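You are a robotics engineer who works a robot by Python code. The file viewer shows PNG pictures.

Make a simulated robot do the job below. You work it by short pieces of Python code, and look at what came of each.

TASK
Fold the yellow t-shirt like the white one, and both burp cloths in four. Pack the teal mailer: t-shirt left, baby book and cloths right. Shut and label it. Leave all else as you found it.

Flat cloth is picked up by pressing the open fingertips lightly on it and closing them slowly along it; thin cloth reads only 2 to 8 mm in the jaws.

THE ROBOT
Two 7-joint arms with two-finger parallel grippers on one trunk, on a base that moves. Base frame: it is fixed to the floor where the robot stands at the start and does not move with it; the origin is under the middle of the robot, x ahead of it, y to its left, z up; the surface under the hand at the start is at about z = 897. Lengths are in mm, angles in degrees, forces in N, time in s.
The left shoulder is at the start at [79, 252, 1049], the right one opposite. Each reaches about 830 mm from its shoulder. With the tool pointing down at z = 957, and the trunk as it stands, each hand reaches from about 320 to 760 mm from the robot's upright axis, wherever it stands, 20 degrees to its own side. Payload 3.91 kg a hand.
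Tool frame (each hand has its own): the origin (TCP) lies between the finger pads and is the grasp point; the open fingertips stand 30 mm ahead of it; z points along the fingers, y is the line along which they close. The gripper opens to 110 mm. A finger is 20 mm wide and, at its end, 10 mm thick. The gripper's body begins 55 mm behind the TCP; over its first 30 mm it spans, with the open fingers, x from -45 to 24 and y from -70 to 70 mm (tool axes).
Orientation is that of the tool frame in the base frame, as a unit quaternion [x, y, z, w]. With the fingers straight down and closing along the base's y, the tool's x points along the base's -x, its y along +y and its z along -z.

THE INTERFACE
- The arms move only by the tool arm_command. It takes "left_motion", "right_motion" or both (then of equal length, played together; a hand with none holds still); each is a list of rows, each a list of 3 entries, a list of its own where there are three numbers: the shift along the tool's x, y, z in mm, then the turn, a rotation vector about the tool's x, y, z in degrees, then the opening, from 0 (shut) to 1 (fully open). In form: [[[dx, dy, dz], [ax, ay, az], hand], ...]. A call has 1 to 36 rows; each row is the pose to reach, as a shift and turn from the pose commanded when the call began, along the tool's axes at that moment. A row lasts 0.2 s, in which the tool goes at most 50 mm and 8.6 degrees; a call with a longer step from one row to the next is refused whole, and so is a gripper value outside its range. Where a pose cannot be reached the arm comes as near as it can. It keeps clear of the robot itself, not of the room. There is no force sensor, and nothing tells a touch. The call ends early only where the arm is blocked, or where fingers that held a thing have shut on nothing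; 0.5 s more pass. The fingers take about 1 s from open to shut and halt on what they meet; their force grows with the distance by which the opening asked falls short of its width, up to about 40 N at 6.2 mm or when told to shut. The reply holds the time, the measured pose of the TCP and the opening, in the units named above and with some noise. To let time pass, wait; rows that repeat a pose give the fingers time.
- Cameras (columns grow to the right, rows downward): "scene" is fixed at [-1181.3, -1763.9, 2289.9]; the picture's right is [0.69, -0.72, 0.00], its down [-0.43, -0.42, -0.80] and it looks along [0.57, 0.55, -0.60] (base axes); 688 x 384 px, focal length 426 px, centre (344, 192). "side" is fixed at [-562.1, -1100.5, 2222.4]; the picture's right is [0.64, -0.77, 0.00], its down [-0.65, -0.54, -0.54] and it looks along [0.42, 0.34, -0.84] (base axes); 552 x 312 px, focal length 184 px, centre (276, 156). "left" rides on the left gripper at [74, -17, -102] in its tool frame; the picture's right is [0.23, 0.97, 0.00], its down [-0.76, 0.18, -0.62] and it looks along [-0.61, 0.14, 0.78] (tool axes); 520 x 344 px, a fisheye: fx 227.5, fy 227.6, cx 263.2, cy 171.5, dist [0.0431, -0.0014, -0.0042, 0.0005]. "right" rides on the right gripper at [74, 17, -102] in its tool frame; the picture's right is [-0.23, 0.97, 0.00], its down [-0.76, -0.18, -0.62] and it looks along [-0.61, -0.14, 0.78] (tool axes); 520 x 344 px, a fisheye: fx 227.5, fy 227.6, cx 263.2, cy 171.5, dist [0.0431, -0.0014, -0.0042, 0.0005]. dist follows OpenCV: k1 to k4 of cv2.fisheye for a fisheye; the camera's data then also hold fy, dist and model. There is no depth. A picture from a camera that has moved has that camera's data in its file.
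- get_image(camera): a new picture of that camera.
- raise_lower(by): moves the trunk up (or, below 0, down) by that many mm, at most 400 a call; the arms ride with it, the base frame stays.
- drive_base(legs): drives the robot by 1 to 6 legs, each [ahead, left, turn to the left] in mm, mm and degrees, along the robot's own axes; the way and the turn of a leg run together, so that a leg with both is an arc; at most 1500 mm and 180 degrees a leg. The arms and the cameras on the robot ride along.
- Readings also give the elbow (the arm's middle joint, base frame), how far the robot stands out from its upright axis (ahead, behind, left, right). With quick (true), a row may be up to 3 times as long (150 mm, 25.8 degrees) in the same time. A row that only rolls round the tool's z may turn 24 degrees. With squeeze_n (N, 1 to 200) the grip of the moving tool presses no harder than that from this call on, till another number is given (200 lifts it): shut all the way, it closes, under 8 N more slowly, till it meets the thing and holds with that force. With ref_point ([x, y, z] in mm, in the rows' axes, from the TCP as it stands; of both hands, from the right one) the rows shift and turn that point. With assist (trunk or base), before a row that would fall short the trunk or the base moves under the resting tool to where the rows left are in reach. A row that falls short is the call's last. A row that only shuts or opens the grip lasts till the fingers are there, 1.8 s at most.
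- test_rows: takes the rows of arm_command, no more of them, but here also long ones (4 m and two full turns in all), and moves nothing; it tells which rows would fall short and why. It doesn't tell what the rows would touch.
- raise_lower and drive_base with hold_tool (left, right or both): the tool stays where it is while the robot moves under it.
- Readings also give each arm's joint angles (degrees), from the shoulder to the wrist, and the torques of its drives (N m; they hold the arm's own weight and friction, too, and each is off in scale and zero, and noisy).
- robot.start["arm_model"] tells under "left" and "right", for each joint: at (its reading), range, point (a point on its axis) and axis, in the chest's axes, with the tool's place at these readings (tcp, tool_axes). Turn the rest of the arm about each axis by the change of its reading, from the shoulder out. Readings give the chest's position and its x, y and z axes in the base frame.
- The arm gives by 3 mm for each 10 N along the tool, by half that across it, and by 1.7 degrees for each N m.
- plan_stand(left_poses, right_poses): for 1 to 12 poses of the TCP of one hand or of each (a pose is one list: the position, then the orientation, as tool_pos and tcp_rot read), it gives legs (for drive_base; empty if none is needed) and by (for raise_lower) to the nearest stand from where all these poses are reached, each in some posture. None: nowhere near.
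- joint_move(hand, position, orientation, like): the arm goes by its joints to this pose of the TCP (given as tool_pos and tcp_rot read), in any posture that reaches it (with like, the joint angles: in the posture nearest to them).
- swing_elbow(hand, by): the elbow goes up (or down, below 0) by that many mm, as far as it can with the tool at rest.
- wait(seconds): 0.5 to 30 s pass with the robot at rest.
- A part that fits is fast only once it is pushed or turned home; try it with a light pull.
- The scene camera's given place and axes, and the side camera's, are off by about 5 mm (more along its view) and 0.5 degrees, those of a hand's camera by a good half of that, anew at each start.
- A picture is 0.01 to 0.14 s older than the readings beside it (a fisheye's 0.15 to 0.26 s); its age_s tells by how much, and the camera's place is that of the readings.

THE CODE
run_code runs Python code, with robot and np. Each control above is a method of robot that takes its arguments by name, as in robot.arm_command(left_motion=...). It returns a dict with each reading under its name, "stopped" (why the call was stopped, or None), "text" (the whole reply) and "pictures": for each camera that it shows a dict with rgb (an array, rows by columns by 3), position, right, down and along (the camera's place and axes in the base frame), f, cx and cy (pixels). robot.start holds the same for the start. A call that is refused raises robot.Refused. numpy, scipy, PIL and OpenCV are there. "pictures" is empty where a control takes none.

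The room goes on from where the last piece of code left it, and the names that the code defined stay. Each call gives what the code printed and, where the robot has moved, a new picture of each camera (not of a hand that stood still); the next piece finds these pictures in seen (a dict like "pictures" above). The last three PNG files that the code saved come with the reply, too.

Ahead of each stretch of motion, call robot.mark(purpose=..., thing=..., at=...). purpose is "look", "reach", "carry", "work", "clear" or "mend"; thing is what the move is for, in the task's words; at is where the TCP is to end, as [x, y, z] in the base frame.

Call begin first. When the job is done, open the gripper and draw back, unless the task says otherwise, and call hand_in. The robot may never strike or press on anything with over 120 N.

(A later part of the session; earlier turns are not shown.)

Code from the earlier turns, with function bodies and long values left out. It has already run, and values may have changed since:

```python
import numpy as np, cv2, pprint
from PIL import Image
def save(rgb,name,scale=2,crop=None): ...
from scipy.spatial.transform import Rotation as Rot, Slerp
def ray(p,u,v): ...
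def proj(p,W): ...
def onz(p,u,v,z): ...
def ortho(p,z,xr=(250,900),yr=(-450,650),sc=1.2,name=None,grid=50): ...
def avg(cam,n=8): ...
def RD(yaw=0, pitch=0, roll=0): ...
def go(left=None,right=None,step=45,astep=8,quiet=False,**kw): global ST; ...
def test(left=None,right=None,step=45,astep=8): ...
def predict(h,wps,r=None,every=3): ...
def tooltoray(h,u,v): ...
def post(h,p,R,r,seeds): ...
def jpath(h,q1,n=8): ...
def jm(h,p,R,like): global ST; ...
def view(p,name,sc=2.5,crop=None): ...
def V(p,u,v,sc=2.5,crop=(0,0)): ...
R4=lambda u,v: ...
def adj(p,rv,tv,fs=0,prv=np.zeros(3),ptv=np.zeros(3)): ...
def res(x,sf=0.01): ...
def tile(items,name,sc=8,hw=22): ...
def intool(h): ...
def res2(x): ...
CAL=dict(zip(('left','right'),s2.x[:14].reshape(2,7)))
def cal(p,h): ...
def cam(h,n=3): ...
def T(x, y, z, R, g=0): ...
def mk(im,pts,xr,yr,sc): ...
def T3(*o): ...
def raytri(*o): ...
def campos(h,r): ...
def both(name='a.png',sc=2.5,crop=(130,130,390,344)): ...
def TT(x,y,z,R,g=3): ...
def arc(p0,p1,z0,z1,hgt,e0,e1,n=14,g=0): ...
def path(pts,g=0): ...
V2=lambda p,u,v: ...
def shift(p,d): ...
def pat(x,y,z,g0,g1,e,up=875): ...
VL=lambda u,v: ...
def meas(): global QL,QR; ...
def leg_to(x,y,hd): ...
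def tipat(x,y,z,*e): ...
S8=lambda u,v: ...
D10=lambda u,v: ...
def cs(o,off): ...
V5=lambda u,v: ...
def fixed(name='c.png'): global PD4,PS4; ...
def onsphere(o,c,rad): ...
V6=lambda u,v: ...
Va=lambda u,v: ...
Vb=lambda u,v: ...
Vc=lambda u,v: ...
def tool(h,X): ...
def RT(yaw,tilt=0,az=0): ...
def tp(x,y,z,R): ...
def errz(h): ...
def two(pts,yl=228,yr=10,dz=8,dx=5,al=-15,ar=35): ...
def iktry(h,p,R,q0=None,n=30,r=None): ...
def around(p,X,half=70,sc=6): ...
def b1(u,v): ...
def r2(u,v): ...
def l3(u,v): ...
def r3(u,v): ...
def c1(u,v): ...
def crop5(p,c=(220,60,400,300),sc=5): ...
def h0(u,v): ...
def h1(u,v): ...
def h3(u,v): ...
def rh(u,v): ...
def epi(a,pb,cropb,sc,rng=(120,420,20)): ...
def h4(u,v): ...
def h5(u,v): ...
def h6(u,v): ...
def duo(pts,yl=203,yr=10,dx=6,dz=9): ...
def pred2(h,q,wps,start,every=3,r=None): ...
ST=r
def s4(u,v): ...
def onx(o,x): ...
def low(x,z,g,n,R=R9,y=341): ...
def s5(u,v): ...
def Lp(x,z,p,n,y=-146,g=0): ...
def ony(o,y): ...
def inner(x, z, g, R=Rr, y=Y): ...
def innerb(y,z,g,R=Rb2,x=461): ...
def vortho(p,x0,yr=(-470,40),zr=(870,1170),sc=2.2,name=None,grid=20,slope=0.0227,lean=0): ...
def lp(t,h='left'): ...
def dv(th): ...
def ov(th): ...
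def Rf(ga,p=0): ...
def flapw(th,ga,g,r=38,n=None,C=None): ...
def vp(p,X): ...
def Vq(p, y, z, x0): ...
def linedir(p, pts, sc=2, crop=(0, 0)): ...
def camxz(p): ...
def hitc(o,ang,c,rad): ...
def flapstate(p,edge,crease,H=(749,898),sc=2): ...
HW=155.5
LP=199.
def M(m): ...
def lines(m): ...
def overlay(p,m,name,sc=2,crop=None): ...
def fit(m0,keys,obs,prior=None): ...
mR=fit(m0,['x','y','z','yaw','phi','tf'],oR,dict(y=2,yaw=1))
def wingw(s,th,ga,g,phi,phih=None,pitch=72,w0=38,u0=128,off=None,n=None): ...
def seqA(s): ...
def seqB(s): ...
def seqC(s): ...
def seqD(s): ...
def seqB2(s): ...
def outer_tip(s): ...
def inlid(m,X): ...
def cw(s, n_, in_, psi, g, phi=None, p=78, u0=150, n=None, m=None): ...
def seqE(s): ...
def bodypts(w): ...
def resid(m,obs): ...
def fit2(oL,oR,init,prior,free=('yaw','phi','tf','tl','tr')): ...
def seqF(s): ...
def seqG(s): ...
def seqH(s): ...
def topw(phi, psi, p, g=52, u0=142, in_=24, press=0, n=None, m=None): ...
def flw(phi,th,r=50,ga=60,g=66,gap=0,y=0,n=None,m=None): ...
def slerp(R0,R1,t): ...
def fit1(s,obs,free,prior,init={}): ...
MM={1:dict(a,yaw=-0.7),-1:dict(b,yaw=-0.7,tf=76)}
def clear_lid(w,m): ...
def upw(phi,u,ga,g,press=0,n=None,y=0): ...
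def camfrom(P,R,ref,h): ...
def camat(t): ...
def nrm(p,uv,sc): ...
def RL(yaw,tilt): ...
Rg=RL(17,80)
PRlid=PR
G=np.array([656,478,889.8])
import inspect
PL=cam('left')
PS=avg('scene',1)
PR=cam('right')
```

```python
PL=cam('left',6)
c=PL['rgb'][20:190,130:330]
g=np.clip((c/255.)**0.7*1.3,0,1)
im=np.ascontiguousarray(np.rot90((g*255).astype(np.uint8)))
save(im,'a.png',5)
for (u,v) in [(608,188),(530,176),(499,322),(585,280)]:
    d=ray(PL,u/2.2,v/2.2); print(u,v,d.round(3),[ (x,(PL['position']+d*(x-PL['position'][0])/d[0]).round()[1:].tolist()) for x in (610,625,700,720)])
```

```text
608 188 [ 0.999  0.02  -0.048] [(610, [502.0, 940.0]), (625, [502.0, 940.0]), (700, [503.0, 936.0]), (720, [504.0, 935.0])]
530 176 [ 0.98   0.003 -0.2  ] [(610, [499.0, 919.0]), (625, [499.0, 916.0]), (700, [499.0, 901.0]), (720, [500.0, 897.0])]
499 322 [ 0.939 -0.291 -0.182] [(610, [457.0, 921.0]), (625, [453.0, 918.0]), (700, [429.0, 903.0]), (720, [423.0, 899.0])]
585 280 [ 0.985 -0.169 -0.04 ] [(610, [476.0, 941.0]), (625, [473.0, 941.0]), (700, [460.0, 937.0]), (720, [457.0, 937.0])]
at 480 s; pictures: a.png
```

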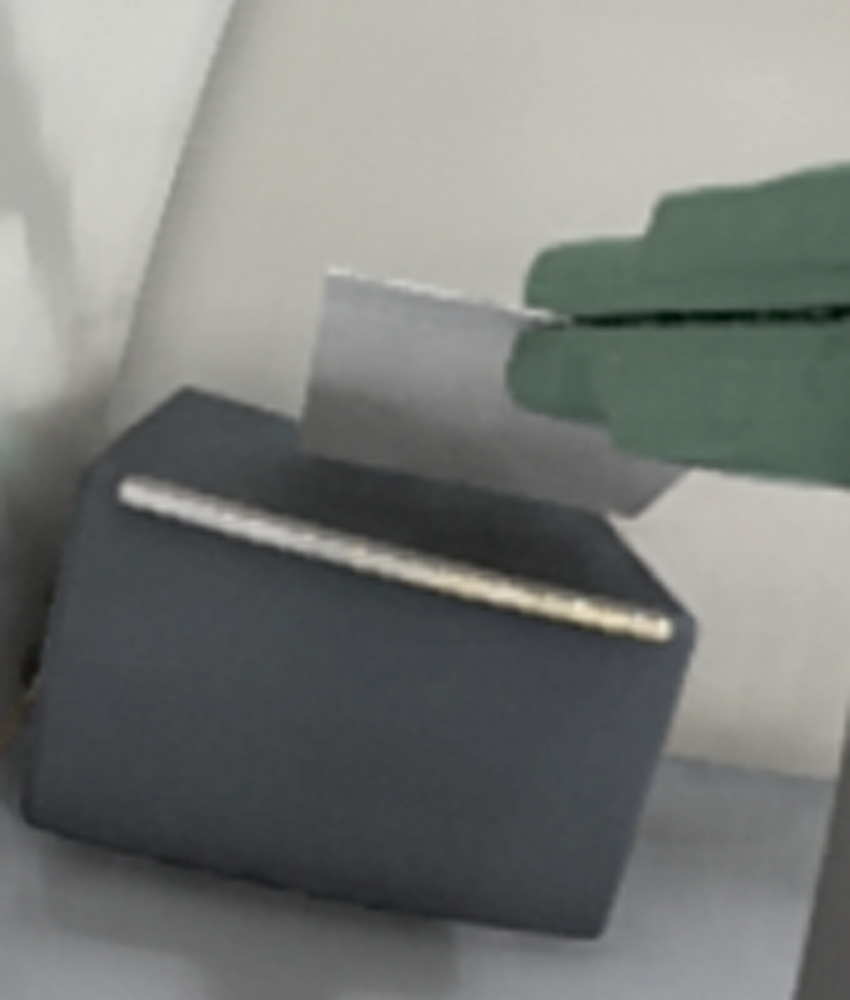

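```python
Rh=RL(17,77)
W=[(*tp(595,410,965,RL(17,80)),0),(*tp(560,250,975,RL(17,80)),0),(*tp(570,-60,968,RL(17,79)),0),(*tp(598,-180,958,RL(17,78)),0),(*tp(609,-215,950,Rh),0,2)]
predict('left',W+[(*tp(601,-216,900,RL(17,74)),0),(*tp(560,-228,915,RL(17,74)),10)],every=2)
test(left=W+[(*tp(601,-216,900,RL(17,74)),0),(*tp(560,-228,915,RL(17,74)),10)])
```

```text
0 [582. 429. 958.] err 0.0 0.0 [17, 65, -20, 95, -32, -30, 10] elbow [ 110.  418. 1077.] wrist [403. 375. 991.]
2 [558. 361. 973.] err 0.0 0.0 [14, 66, -22, 110, -28, -44, 6] elbow [ 102.  421. 1080.] wrist [ 379.  307. 1006.]
4 [540. 281. 978.] err 0.0 0.0 [17, 59, -27, 120, -29, -56, -3] elbow [ 109.  401. 1047.] wrist [ 362.  227. 1011.]
6 [533. 197. 979.] err 0.0 0.0 [22, 47, -34, 124, -33, -67, -13] elbow [132. 355. 995.] wrist [ 354.  142. 1013.]
8 [536. 109. 977.] err 0.0 0.0 [28, 33, -43, 122, -40, -75, -20] elbow [164. 286. 951.] wrist [ 357.   54. 1012.]
10 [539.  20. 976.] err 0.0 0.0 [32, 19, -50, 116, -47, -80, -23] elbow [192. 210. 927.] wrist [ 360.  -35. 1011.]
12 [542. -69. 974.] err 0.0 0.0 [36, 6, -56, 105, -53, -84, -23] elbow [213. 132. 924.] wrist [ 363. -123. 1010.]
14 [ 561. -149.  967.] err 0.0 0.0 [41, -6, -58, 89, -56, -84, -19] elbow [235.  60. 941.] wrist [ 383. -203. 1006.]
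16 [ 575. -206.  960.] err 0.0 0.0 [45, -16, -59, 73, -57, -82, -14] elbow [247.   7. 966.] wrist [ 398. -260. 1002.]
18 [ 577. -224.  933.] err 0.0 0.0 [46, -19, -59, 65, -57, -80, -9] elbow [246. -11. 973.] wrist [ 401. -278.  980.]
20 [ 553. -230.  916.] err 0.0 0.0 [42, -19, -61, 66, -58, -82, -9] elbow [231. -13. 965.] wrist [ 378. -284.  968.]
21 [ 532. -236.  923.] err 0.0 0.0 [40, -19, -62, 70, -59, -85, -10] elbow [221. -14. 959.] wrist [ 358. -290.  976.]
22 rows: every row is in reach
at 480 s; pictures: scene, side
```

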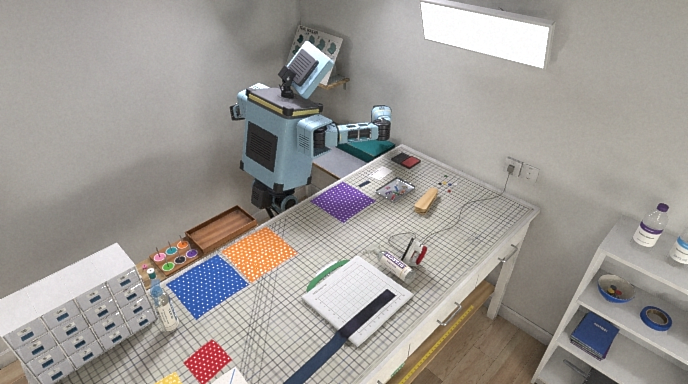

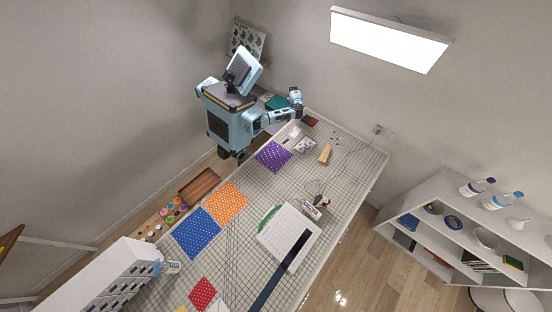

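```python
robot.mark(purpose="carry",thing="label",at=[581,-223,957])
W=[(*tp(612,450,955,RL(17,80)),0,1),(*tp(590,400,970,RL(17,80)),0),(*tp(570,250,978,RL(17,80)),0),(*tp(578,-60,975,RL(17,79)),0),(*tp(600,-185,963,RL(17,78)),0),(*tp(609,-215,955,Rh),0,2)]
r=go(left=W,step=38)
PL=cam('left',4); PR=cam('right',4)
save(np.ascontiguousarray(np.rot90(PL['rgb'])),'a.png',2.2); view(PR,'b.png',2.2)
```

```text
left [580.4, -223.5, 962.2] err [-0.6  0.   0.5] ang 0.3 grip 0.1 elbow [298.9, 12.0, 1003.0] q [58, -14, -74, 69, -40, -92, -4]
right [651.2, -297.6, 993.3] err [-0.5 -0.6  0.3] ang 0.3 grip 0.0 elbow [368.9, -543.9, 1210.9] q [102, 34, -96, 81, 86, -61, -42]
t 485.5 stopped None chest [58.0, -129.9, 1232.7] out [640.0, 280.0, 320.0, 490.0]
at 485 s; pictures: scene, left, side, a.png, b.png
```

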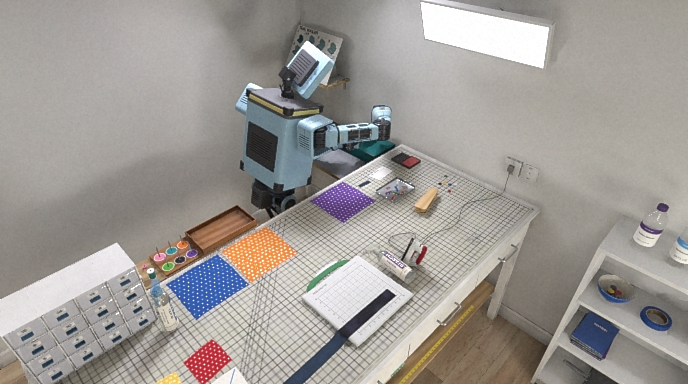

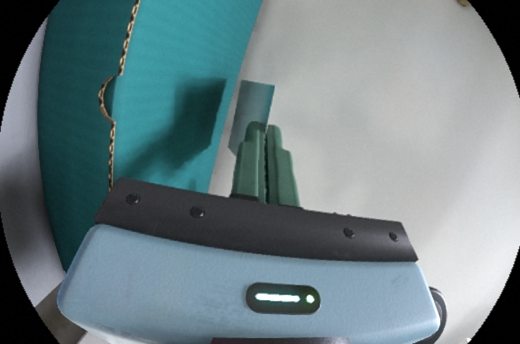

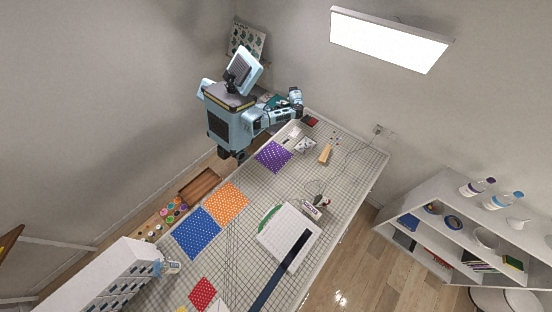

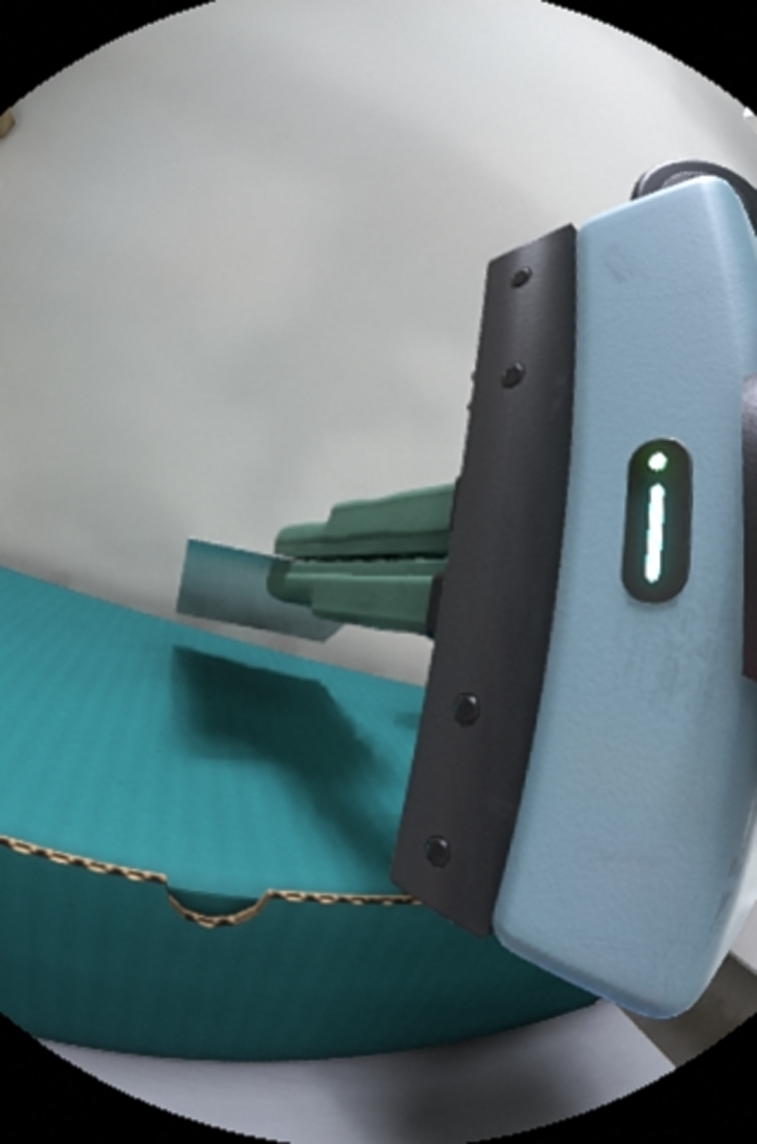

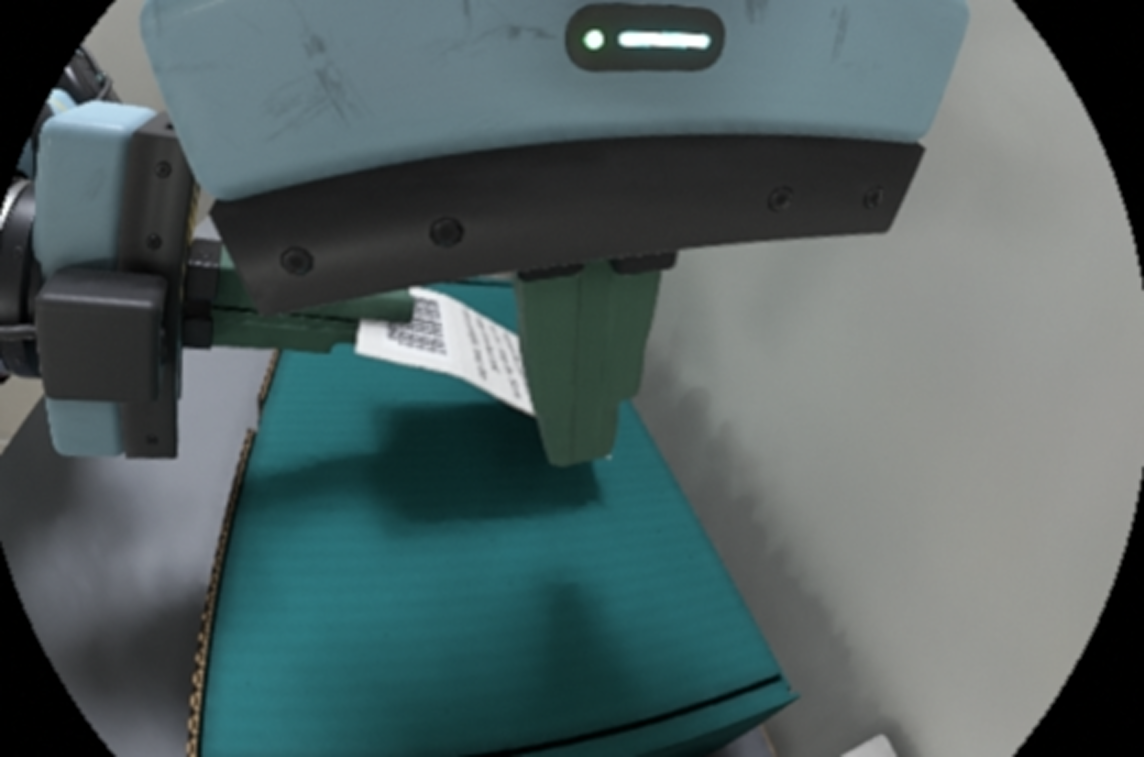

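```python
print(MM[1],MM[-1])
save(PL['rgb'],'a.png',6,(190,60,310,190))
view(PR,'b.png',6,(140,110,300,250))
```

```text
{'x': 738.5, 'y': -196.3, 'z': 886.6, 'yaw': -0.7, 'phi': 65.9, 'tf': 88, 'tl': 88, 'tr': 88} {'x': 748.5, 'y': -203.5, 'z': 901.6, 'yaw': -0.6, 'phi': 68.8, 'tf': 110.9, 'tl': 88, 'tr': 88}
at 485 s; pictures: a.png, b.png
```

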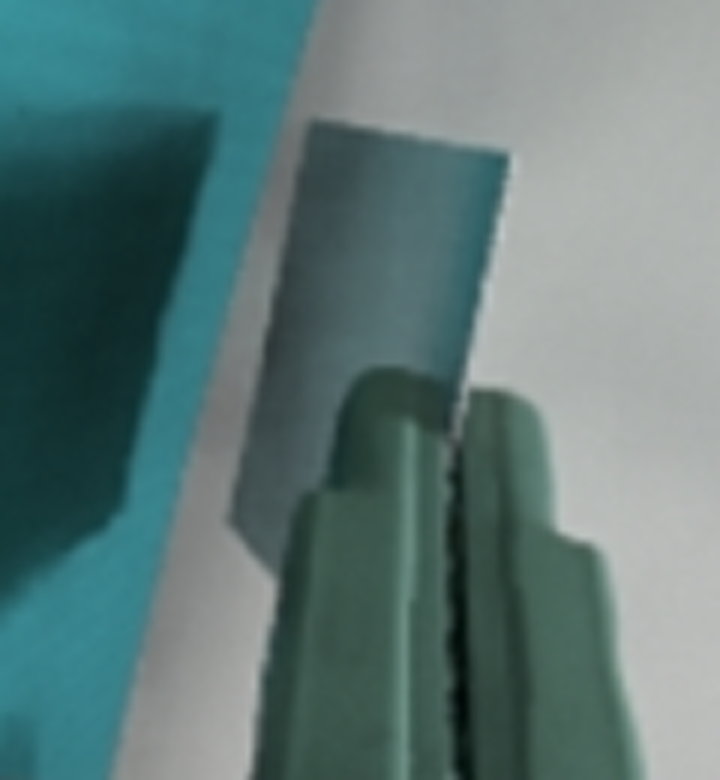

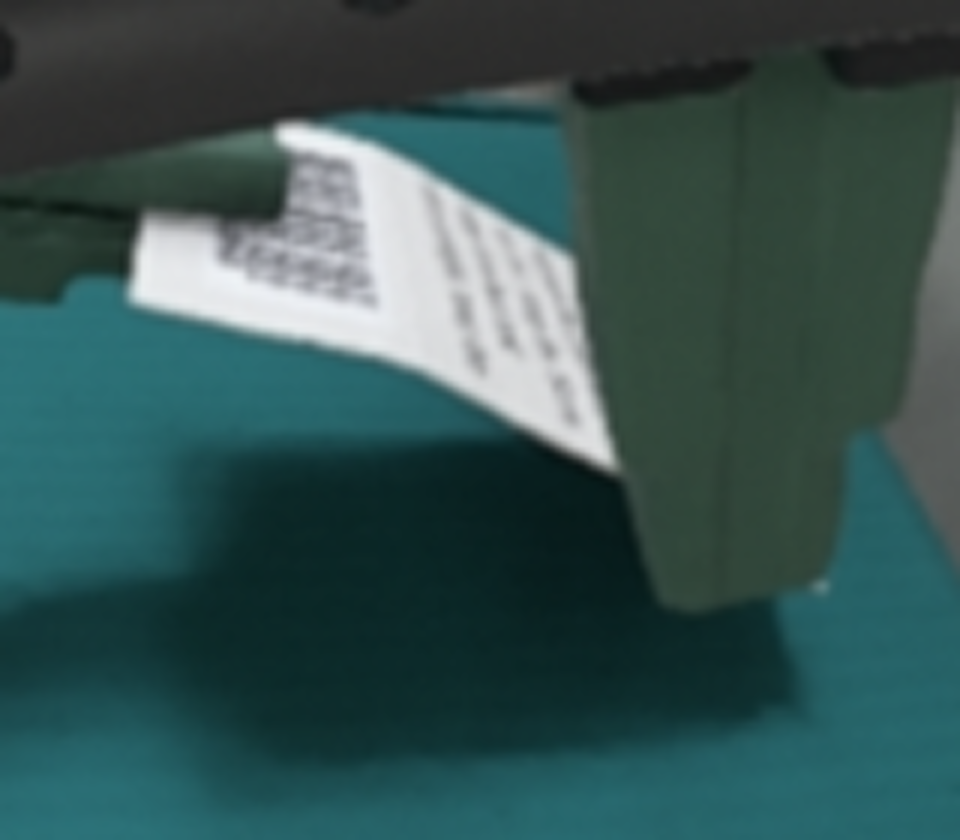

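```python
from scipy.optimize import least_squares
def LZ(u,v): return np.array([190+(u+.5)/6-.5,60+(v+.5)/6-.5])
def RZ(u,v): return np.array(V(PR,u,v,6,(140,110))[1:])
Pt=np.array(ST['left_tool_pos']); Rt=Rot.from_quat(ST['left_tcp_rot']); tip=Pt+Rt.apply([0,0,30]); print('tip',tip)
def label(q,Lh=117,Wd=78):
    al,lat,yw,d1,k=q[:5]
    ez=Rt.apply([0,0,1]);ex=Rt.apply([1,0,0]);up=Rt.apply([0,1,0])
    a=np.radians(yw); f=ez*np.cos(a)+ex*np.sin(a); l=-ez*np.sin(a)+ex*np.cos(a)
    n0=tip+f*al+l*lat; k0=n0+f*k
    b=np.radians(d1); e=k0+(Lh-k)*(f*np.cos(b)-up*np.sin(b))
    return {nm+s:c+sg*l*Wd/2 for nm,c in(('n',n0),('k',k0),('f',e)) for s,sg in(('L',1),('R',-1))}
oL={'nL':LZ(512,154),'fL':LZ(310,120),'fR':LZ(228,520)}
oR={'nR':RZ(129,302),'kR':RZ(412,369),'fR':RZ(829,592),'kL':RZ(368,140)}
def res(q):
    C=label(q); o=q[5:8]
    return np.concatenate([proj(PL,C[k])-v for k,v in oL.items()]+[proj(PR,C[k]+o)-v for k,v in oR.items()]+[(o-[7.5,-7.3,13.6])/6,[(q[0]+18)/4]])
s=least_squares(res,[-18,0,-17,20,39,7,-7,13]); print(s.x.round(1),s.fun.round(1)); C=label(s.x)
for k,v in C.items(): print(k,v.round(1))
mL=dict(MM[1]); mL.update(x=741,y=-196,z=887,phi=0,yaw=-0.6)
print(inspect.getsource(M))
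overlay(PL,M(mL),'a.png',2)
mR=dict(MM[-1]); mR.update(phi=0); overlay(PR,M(mR),'b.png',2)
```

```text
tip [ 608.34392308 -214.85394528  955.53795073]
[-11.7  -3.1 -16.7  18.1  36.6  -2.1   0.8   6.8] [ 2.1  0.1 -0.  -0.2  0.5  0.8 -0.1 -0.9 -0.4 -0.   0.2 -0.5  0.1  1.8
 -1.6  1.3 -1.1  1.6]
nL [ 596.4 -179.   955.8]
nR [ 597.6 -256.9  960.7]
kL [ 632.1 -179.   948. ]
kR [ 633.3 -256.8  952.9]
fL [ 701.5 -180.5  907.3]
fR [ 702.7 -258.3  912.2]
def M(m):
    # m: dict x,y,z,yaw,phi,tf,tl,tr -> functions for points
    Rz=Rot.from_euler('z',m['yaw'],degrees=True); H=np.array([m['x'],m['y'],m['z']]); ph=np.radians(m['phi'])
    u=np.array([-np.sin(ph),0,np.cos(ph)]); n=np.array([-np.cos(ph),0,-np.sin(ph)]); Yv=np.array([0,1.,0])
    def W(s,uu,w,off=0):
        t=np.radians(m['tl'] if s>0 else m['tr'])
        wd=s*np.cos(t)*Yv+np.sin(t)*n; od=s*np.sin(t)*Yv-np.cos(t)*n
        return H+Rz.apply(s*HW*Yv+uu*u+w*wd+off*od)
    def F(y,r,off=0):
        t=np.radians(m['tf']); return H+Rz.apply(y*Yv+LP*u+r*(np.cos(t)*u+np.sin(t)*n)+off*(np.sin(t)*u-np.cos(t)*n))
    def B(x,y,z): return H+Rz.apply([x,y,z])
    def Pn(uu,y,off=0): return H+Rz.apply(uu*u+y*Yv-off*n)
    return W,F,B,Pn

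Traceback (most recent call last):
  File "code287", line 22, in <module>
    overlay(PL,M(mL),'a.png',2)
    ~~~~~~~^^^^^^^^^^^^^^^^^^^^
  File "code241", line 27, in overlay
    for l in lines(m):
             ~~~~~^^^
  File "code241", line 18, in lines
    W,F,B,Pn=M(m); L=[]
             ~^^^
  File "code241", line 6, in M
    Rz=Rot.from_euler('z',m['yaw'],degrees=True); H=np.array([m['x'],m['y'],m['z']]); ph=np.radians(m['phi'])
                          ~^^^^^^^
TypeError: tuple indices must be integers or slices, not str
at 485 s; pictures: none, as the robot has not moved
```

```python
mL['phi']=90; mR['phi']=90; mL['tf']=90; mR['tf']=90
overlay(PL,mL,'a.png',2.5,(20,0,300,260)); overlay(PR,mR,'b.png',2)
```

```text
Traceback (most recent call last):
  File "code288", line 3, in <module>
    overlay(PL,mL,'a.png',2.5,(20,0,300,260)); overlay(PR,mR,'b.png',2)
    ~~~~~~~^^^^^^^^^^^^^^^^^^^^^^^^^^^^^^^^^^
  File "code241", line 32, in overlay
    if crop: im=im[crop[1]*sc:crop[3]*sc,crop[0]*sc:crop[2]*sc]
                ~~^^^^^^^^^^^^^^^^^^^^^^^^^^^^^^^^^^^^^^^^^^^^^
TypeError: slice indices must be integers or None or have an __index__ method
at 485 s; pictures: none, as the robot has not moved
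```

```python
overlay(PL,mL,'a.png',3,(260,100,520,344)); overlay(PR,mR,'b.png',2)
```

```text
at 485 s; pictures: a.png, b.png
```

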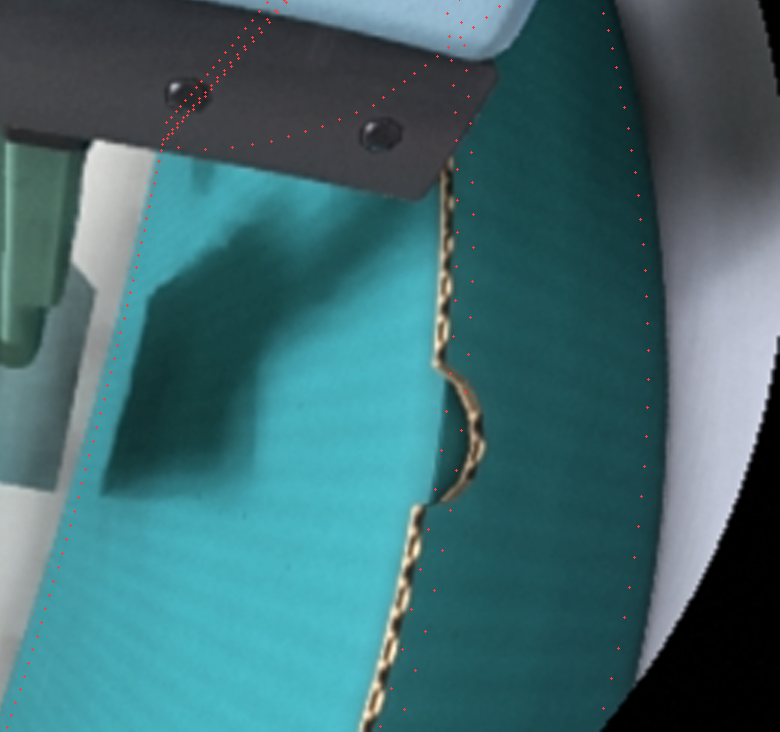

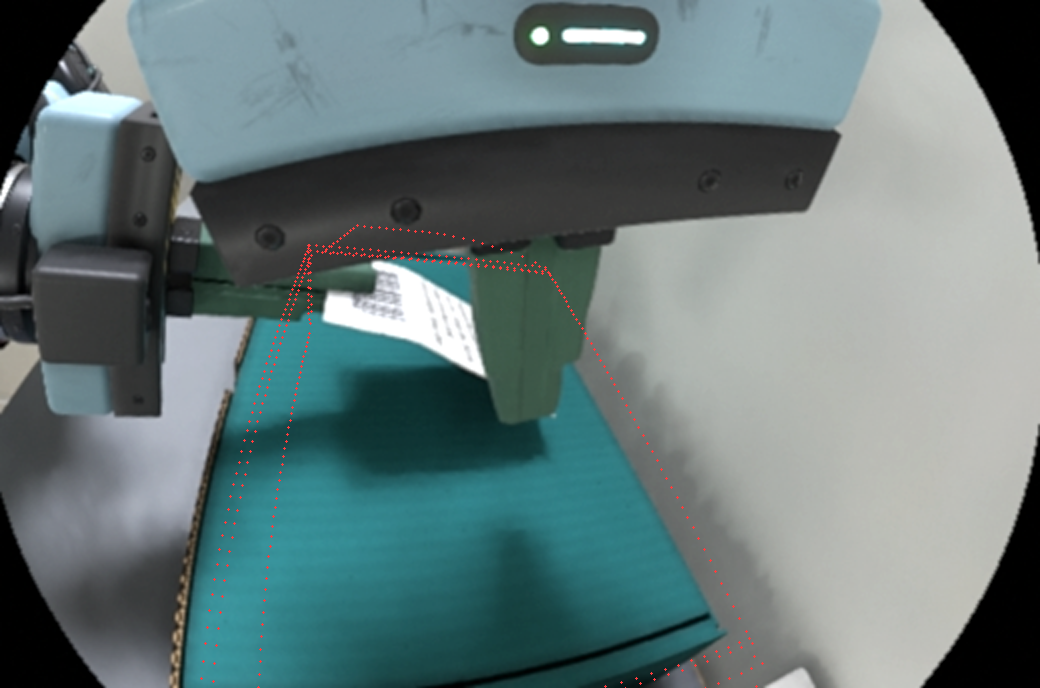

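```python
a=ortho(PR,899,(480,800),(-400,0),2.2,None,20)
b=ortho(PL,890,(480,800),(-400,0),2.2,None,20)
Image.fromarray(np.clip(a*1.3,0,255).astype(np.uint8)).save('a.png'); Image.fromarray(b).save('b.png')
c=ortho(PRlid,899,(480,800),(-400,0),2.2,None,20); Image.fromarray(np.clip(c*1.3,0,255).astype(np.uint8)).save('c.png')
print(PR['position'],PRlid['position'],CAL)
```

```text
[ 607.91777924 -396.06268389 1061.25319044] [ 607.81958102 -396.25652922 1061.3482791 ] {'left': array([-0.17030353,  0.2223243 , -0.07197434, -0.66196172,  0.47810205,
       -1.32121407, -0.01451533]), 'right': array([ 5.70861019e-02, -2.89224528e-01, -2.69966903e-01,  3.05248048e+00,
       -7.21759554e+00, -6.13604605e-01, -1.54604129e-05])}
at 485 s; pictures: a.png, b.png, c.png
```

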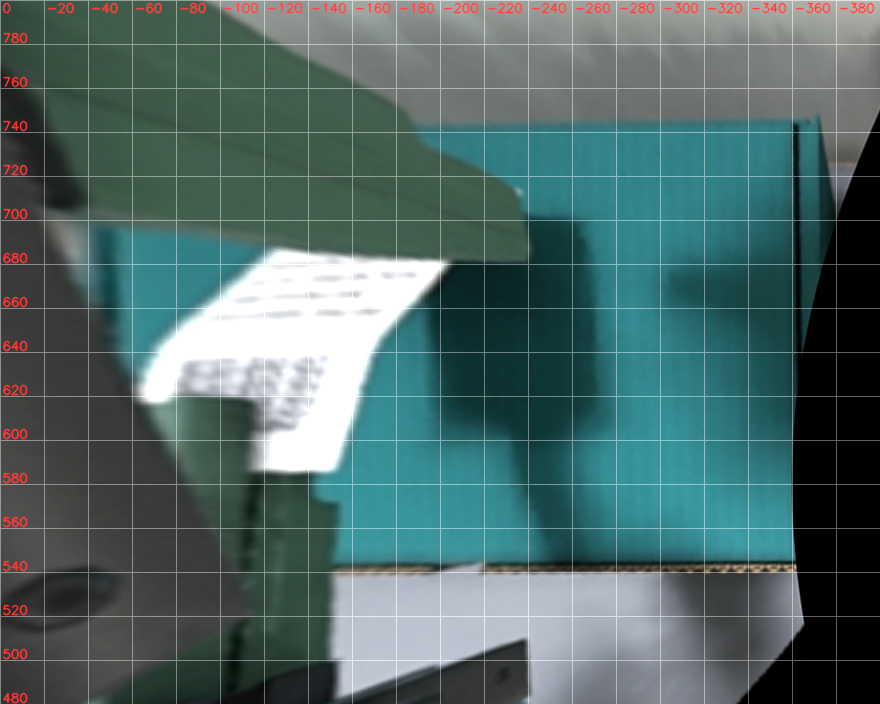

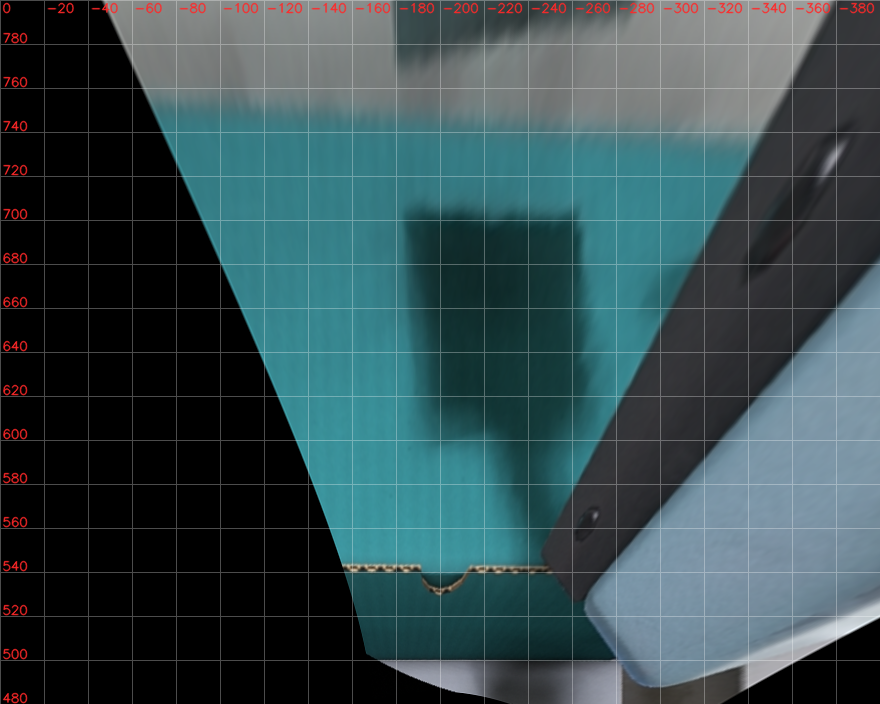

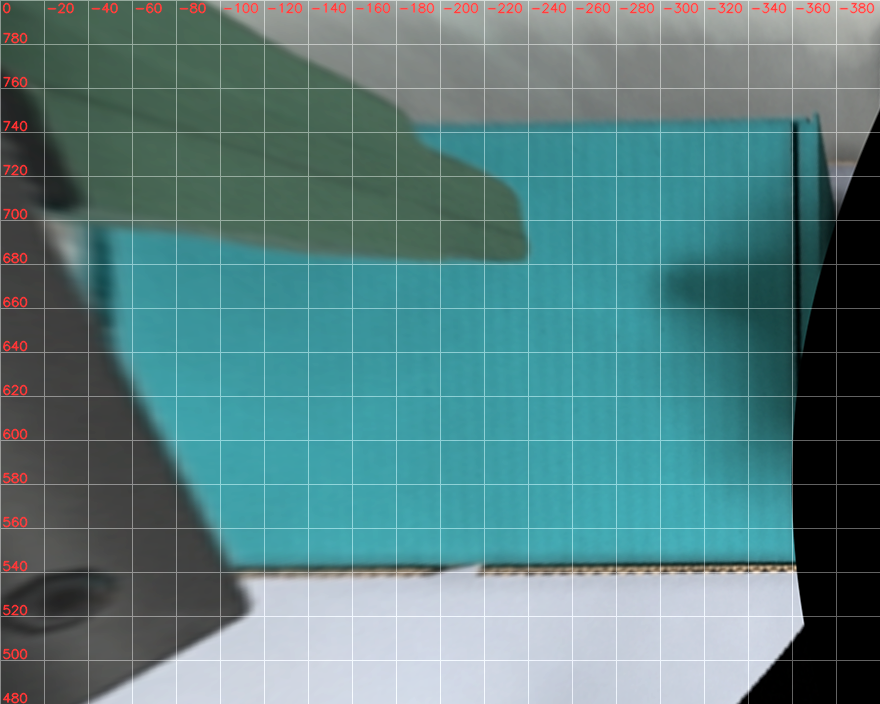

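```python
print(HW,LP,mR)
print(onz(PR,163,35.5,899), proj(PR,[748.5,-359,901.6]), proj(PR,[744,-362,899]))
```

```text
155.5 199.0 {'x': 761.3, 'y': -223.2, 'z': 902.0, 'yaw': -2.3, 'phi': 90, 'tf': 90, 'tl': 0, 'tr': 0}
[ 745.32005061 -362.31829883  899.        ] [160.45342106  41.03114879] [164.28708165  35.37654969]
at 485 s; pictures: none, as the robot has not moved
```

```python
def RLab(p,yw=16.7): return Rot.from_euler('y',p,degrees=True)*RL(yw,90)
W=[(*tp(608.5,-218,941,RLab(13)),0,2),(*tp(608,-218.5,934,RLab(13)),0,2),(*tp(602.5,-218.5,919,RLab(13.5)),0,3),(*tp(599,-218.5,908,RLab(14)),0,3)]
print(bodypts(W[-1]).round()[[0,2,4,6]])
test(left=W)
robot.mark(purpose="carry",thing="label",at=[float(v) for v in W[-1][0].round()])
r=go(left=W)
PL=cam('left',4); PR=cam('right',4)
save(np.ascontiguousarray(np.rot90(PL['rgb'])),'a.png',2.2); view(PR,'b.png',2.2)
a=ortho(PR,899,(480,800),(-400,0),2.2,'c.png',20)
```

```text
[[ 515. -286.  855.]
 [ 550. -286.  994.]
 [ 496. -220.  860.]
 [ 531. -220.  999.]]
10 rows: every row is in reach
left [570.8, -227.4, 915.1] err [-0.3 -0.3  0.1] ang 0.2 grip 0.1 elbow [301.2, 7.9, 1007.9] q [60, -15, -83, 62, -34, -92, 1]
right [651.0, -297.4, 993.5] err [-0.7 -0.4  0.5] ang 0.3 grip 0.0 elbow [369.0, -544.0, 1212.0] q [102, 34, -96, 81, 86, -61, -42]
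t 487.8 stopped None chest [57.6, -129.8, 1233.0] out [640.0, 280.0, 320.0, 490.0]
at 488 s; pictures: scene, left, side, a.png, b.png, c.png
```

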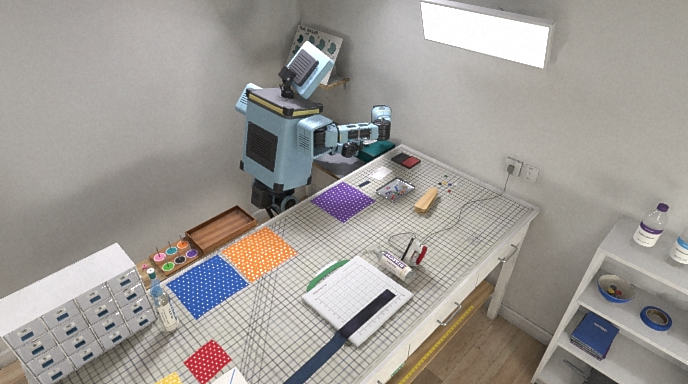

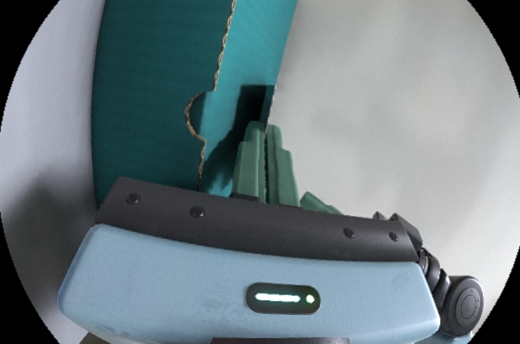

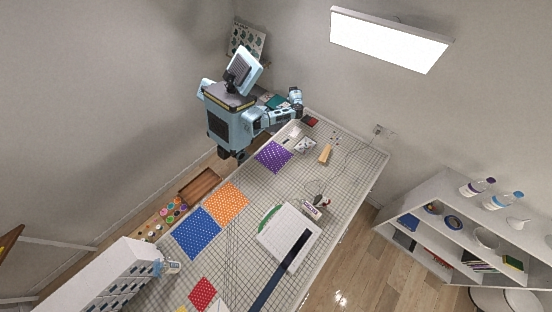

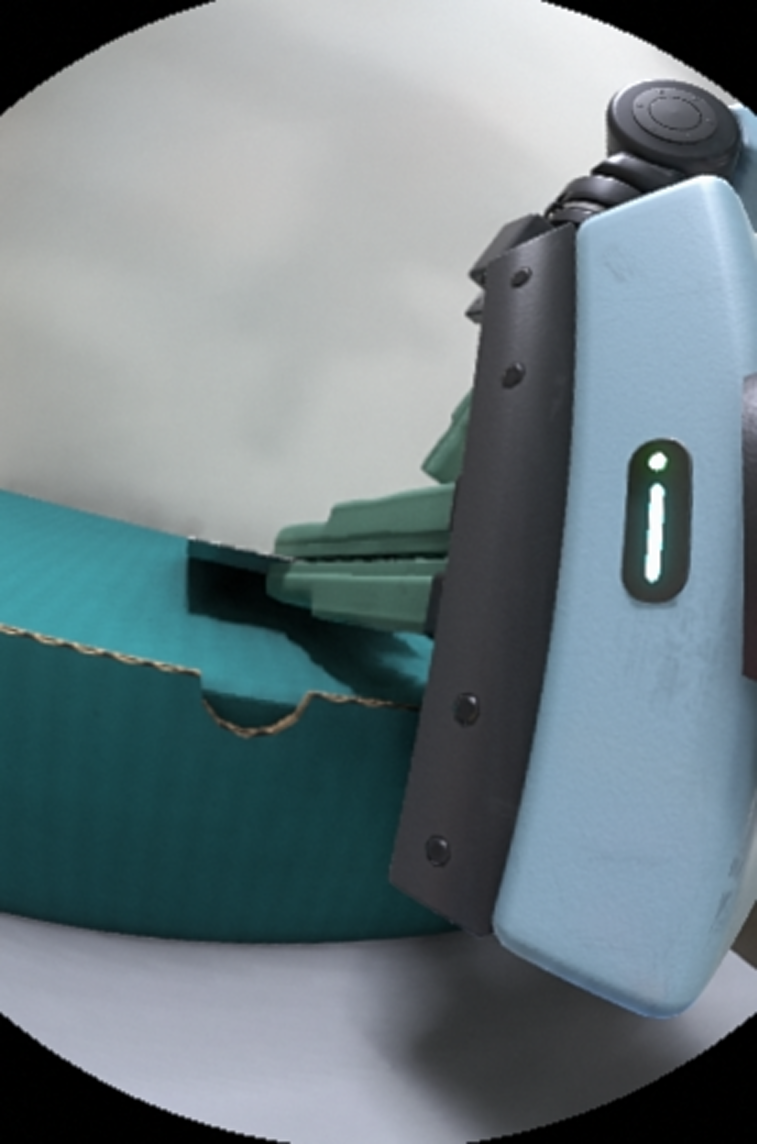

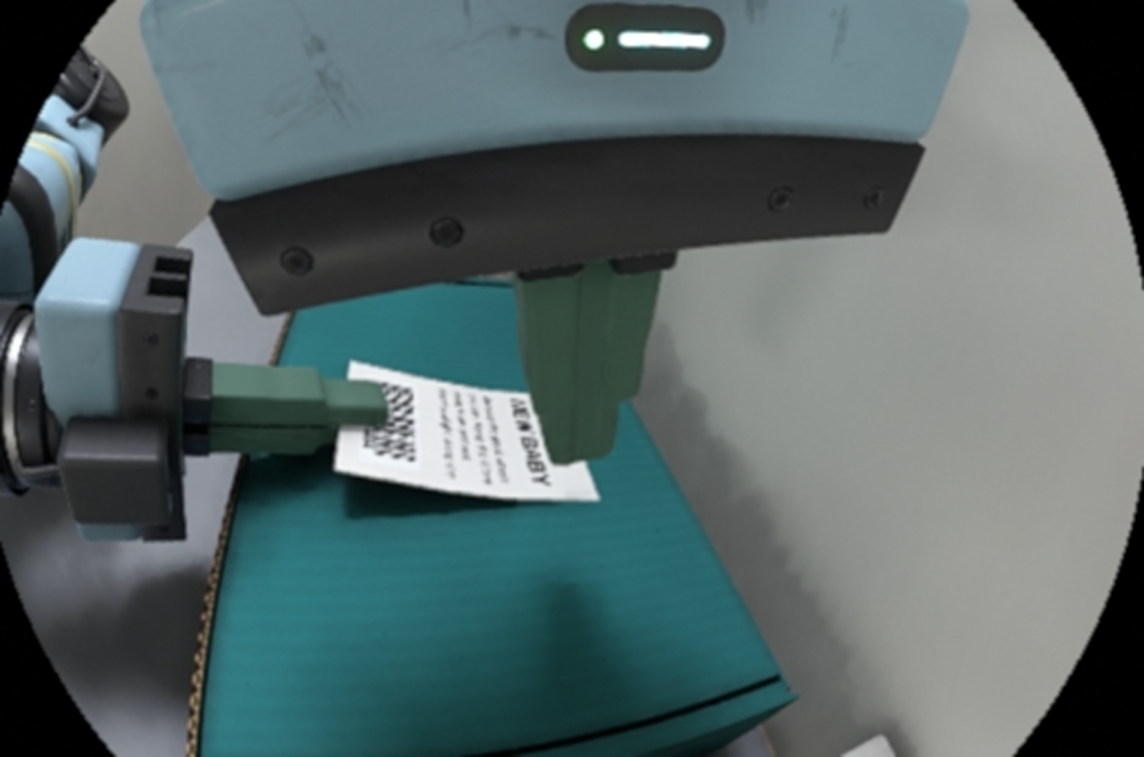

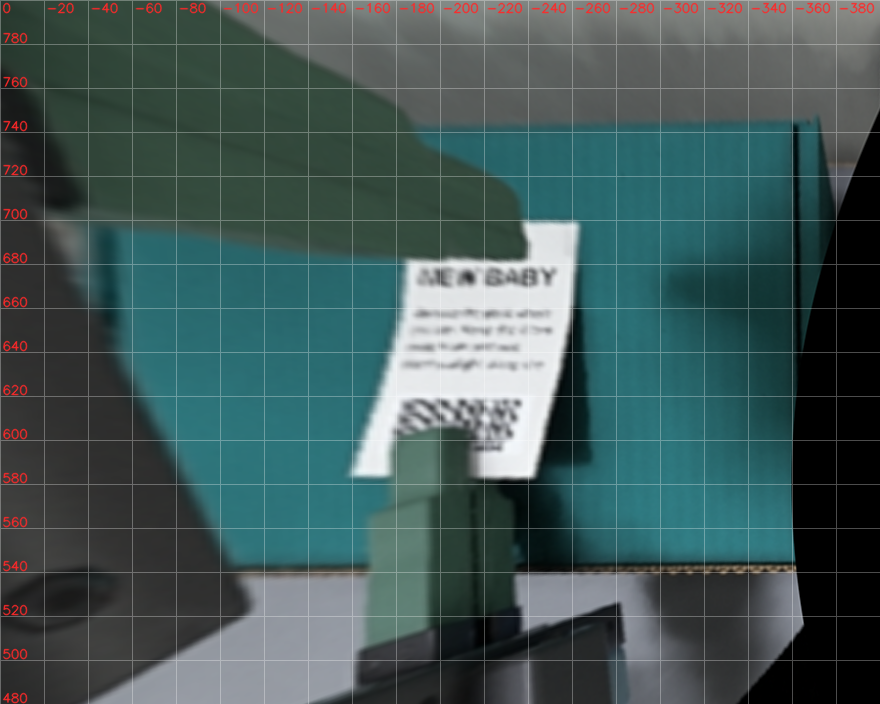

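```python
def TL(x,y,z,R,g=0):
    low=min(R.apply([sx*9.5,sy*(g/2+9.5),0])[2] for sx in(-1,1) for sy in(-1,1))
    return np.array([x,y,z-low])-R.apply([0,0,30])
Rp=RD(88,4,-18)
W=[(TL(678,-240,925,Rp),Rp,0),(TL(682,-224,908,Rp),Rp,0,2),(TL(682,-224,897,Rp),Rp,0,3)]
predict('right',W,every=2); test(right=W)
print(bodypts(W[-1]).round())
```

```text
0 [ 660. -269.  975.] err 0.0 0.0 [102, 27, -99, 77, 81, -62, -37] elbow [ 386. -508. 1209.] wrist [ 604. -297. 1154.]
2 [ 671. -234.  949.] err 0.0 0.0 [101, 19, -101, 69, 77, -63, -33] elbow [ 401. -459. 1199.] wrist [ 612. -245. 1129.]
4 [ 673. -226.  936.] err 0.0 0.0 [100, 17, -102, 67, 77, -62, -33] elbow [ 402. -449. 1191.] wrist [ 614. -237. 1117.]
6 [ 673. -226.  929.] err 0.0 0.0 [99, 16, -102, 67, 77, -62, -33] elbow [ 402. -448. 1187.] wrist [ 614. -237. 1109.]
7 rows: every row is in reach
[[ 725. -187. 1006.]
 [ 712. -189. 1044.]
 [ 588. -182.  962.]
 [ 575. -184. 1000.]
 [ 724. -255. 1002.]
 [ 711. -258. 1040.]
 [ 587. -251.  957.]
 [ 574. -253.  995.]
 [ 668. -290. 1050.]
 [ 679. -288. 1016.]
 [ 601. -288. 1028.]
 [ 613. -285.  994.]
 [ 667. -326. 1048.]
 [ 679. -324. 1013.]
 [ 601. -323. 1026.]
 [ 612. -321.  992.]]
at 488 s; pictures: scene, side
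```

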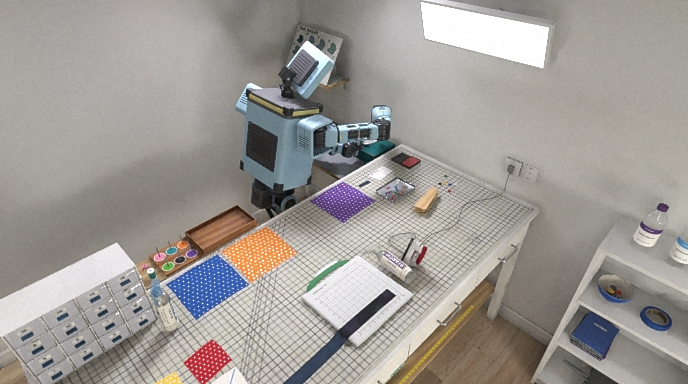

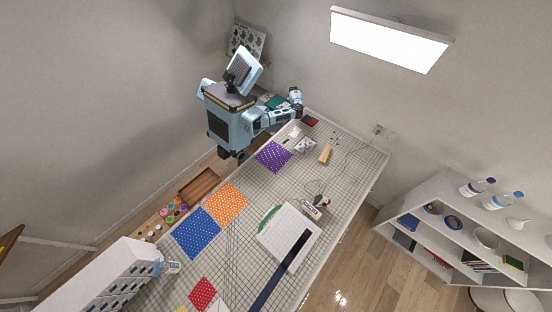

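```python
Rp=RD(88,4,-12)
W=[(TL(678,-240,925,Rp),Rp,0),(TL(681,-224,908,Rp),Rp,0,2),(TL(681,-224,897,Rp),Rp,0,3)]
robot.mark(purpose="work",thing="label",at=[float(v) for v in W[-1][0].round()])
r=go(right=W)
print(errz('right'),r['right_joint torques'])
PL=cam('left',4); PR=cam('right',4)
save(np.ascontiguousarray(np.rot90(PL['rgb'])),'a.png',2.2); view(PR,'b.png',2.2)
```

```text
left [570.7, -227.4, 915.0] err [-0.4 -0.3  0. ] ang 0.3 grip 0.1 elbow [299.9, 7.8, 1008.0] q [60, -15, -83, 62, -34, -92, 1]
right [673.8, -226.0, 932.1] err [-0.9 -0.1  3.2] ang 0.3 grip 0.0 elbow [404.0, -432.0, 1187.9] q [99, 14, -100, 59, 84, -66, -40]
t 489.6 stopped None chest [56.7, -129.9, 1233.6] out [670.0, 280.0, 320.0, 380.0]
3.2036872564625583 [17.47, -0.48, 5.66, -0.5, 0.29, 0.3, -0.03]
at 490 s; pictures: scene, right, side, a.png, b.png
```

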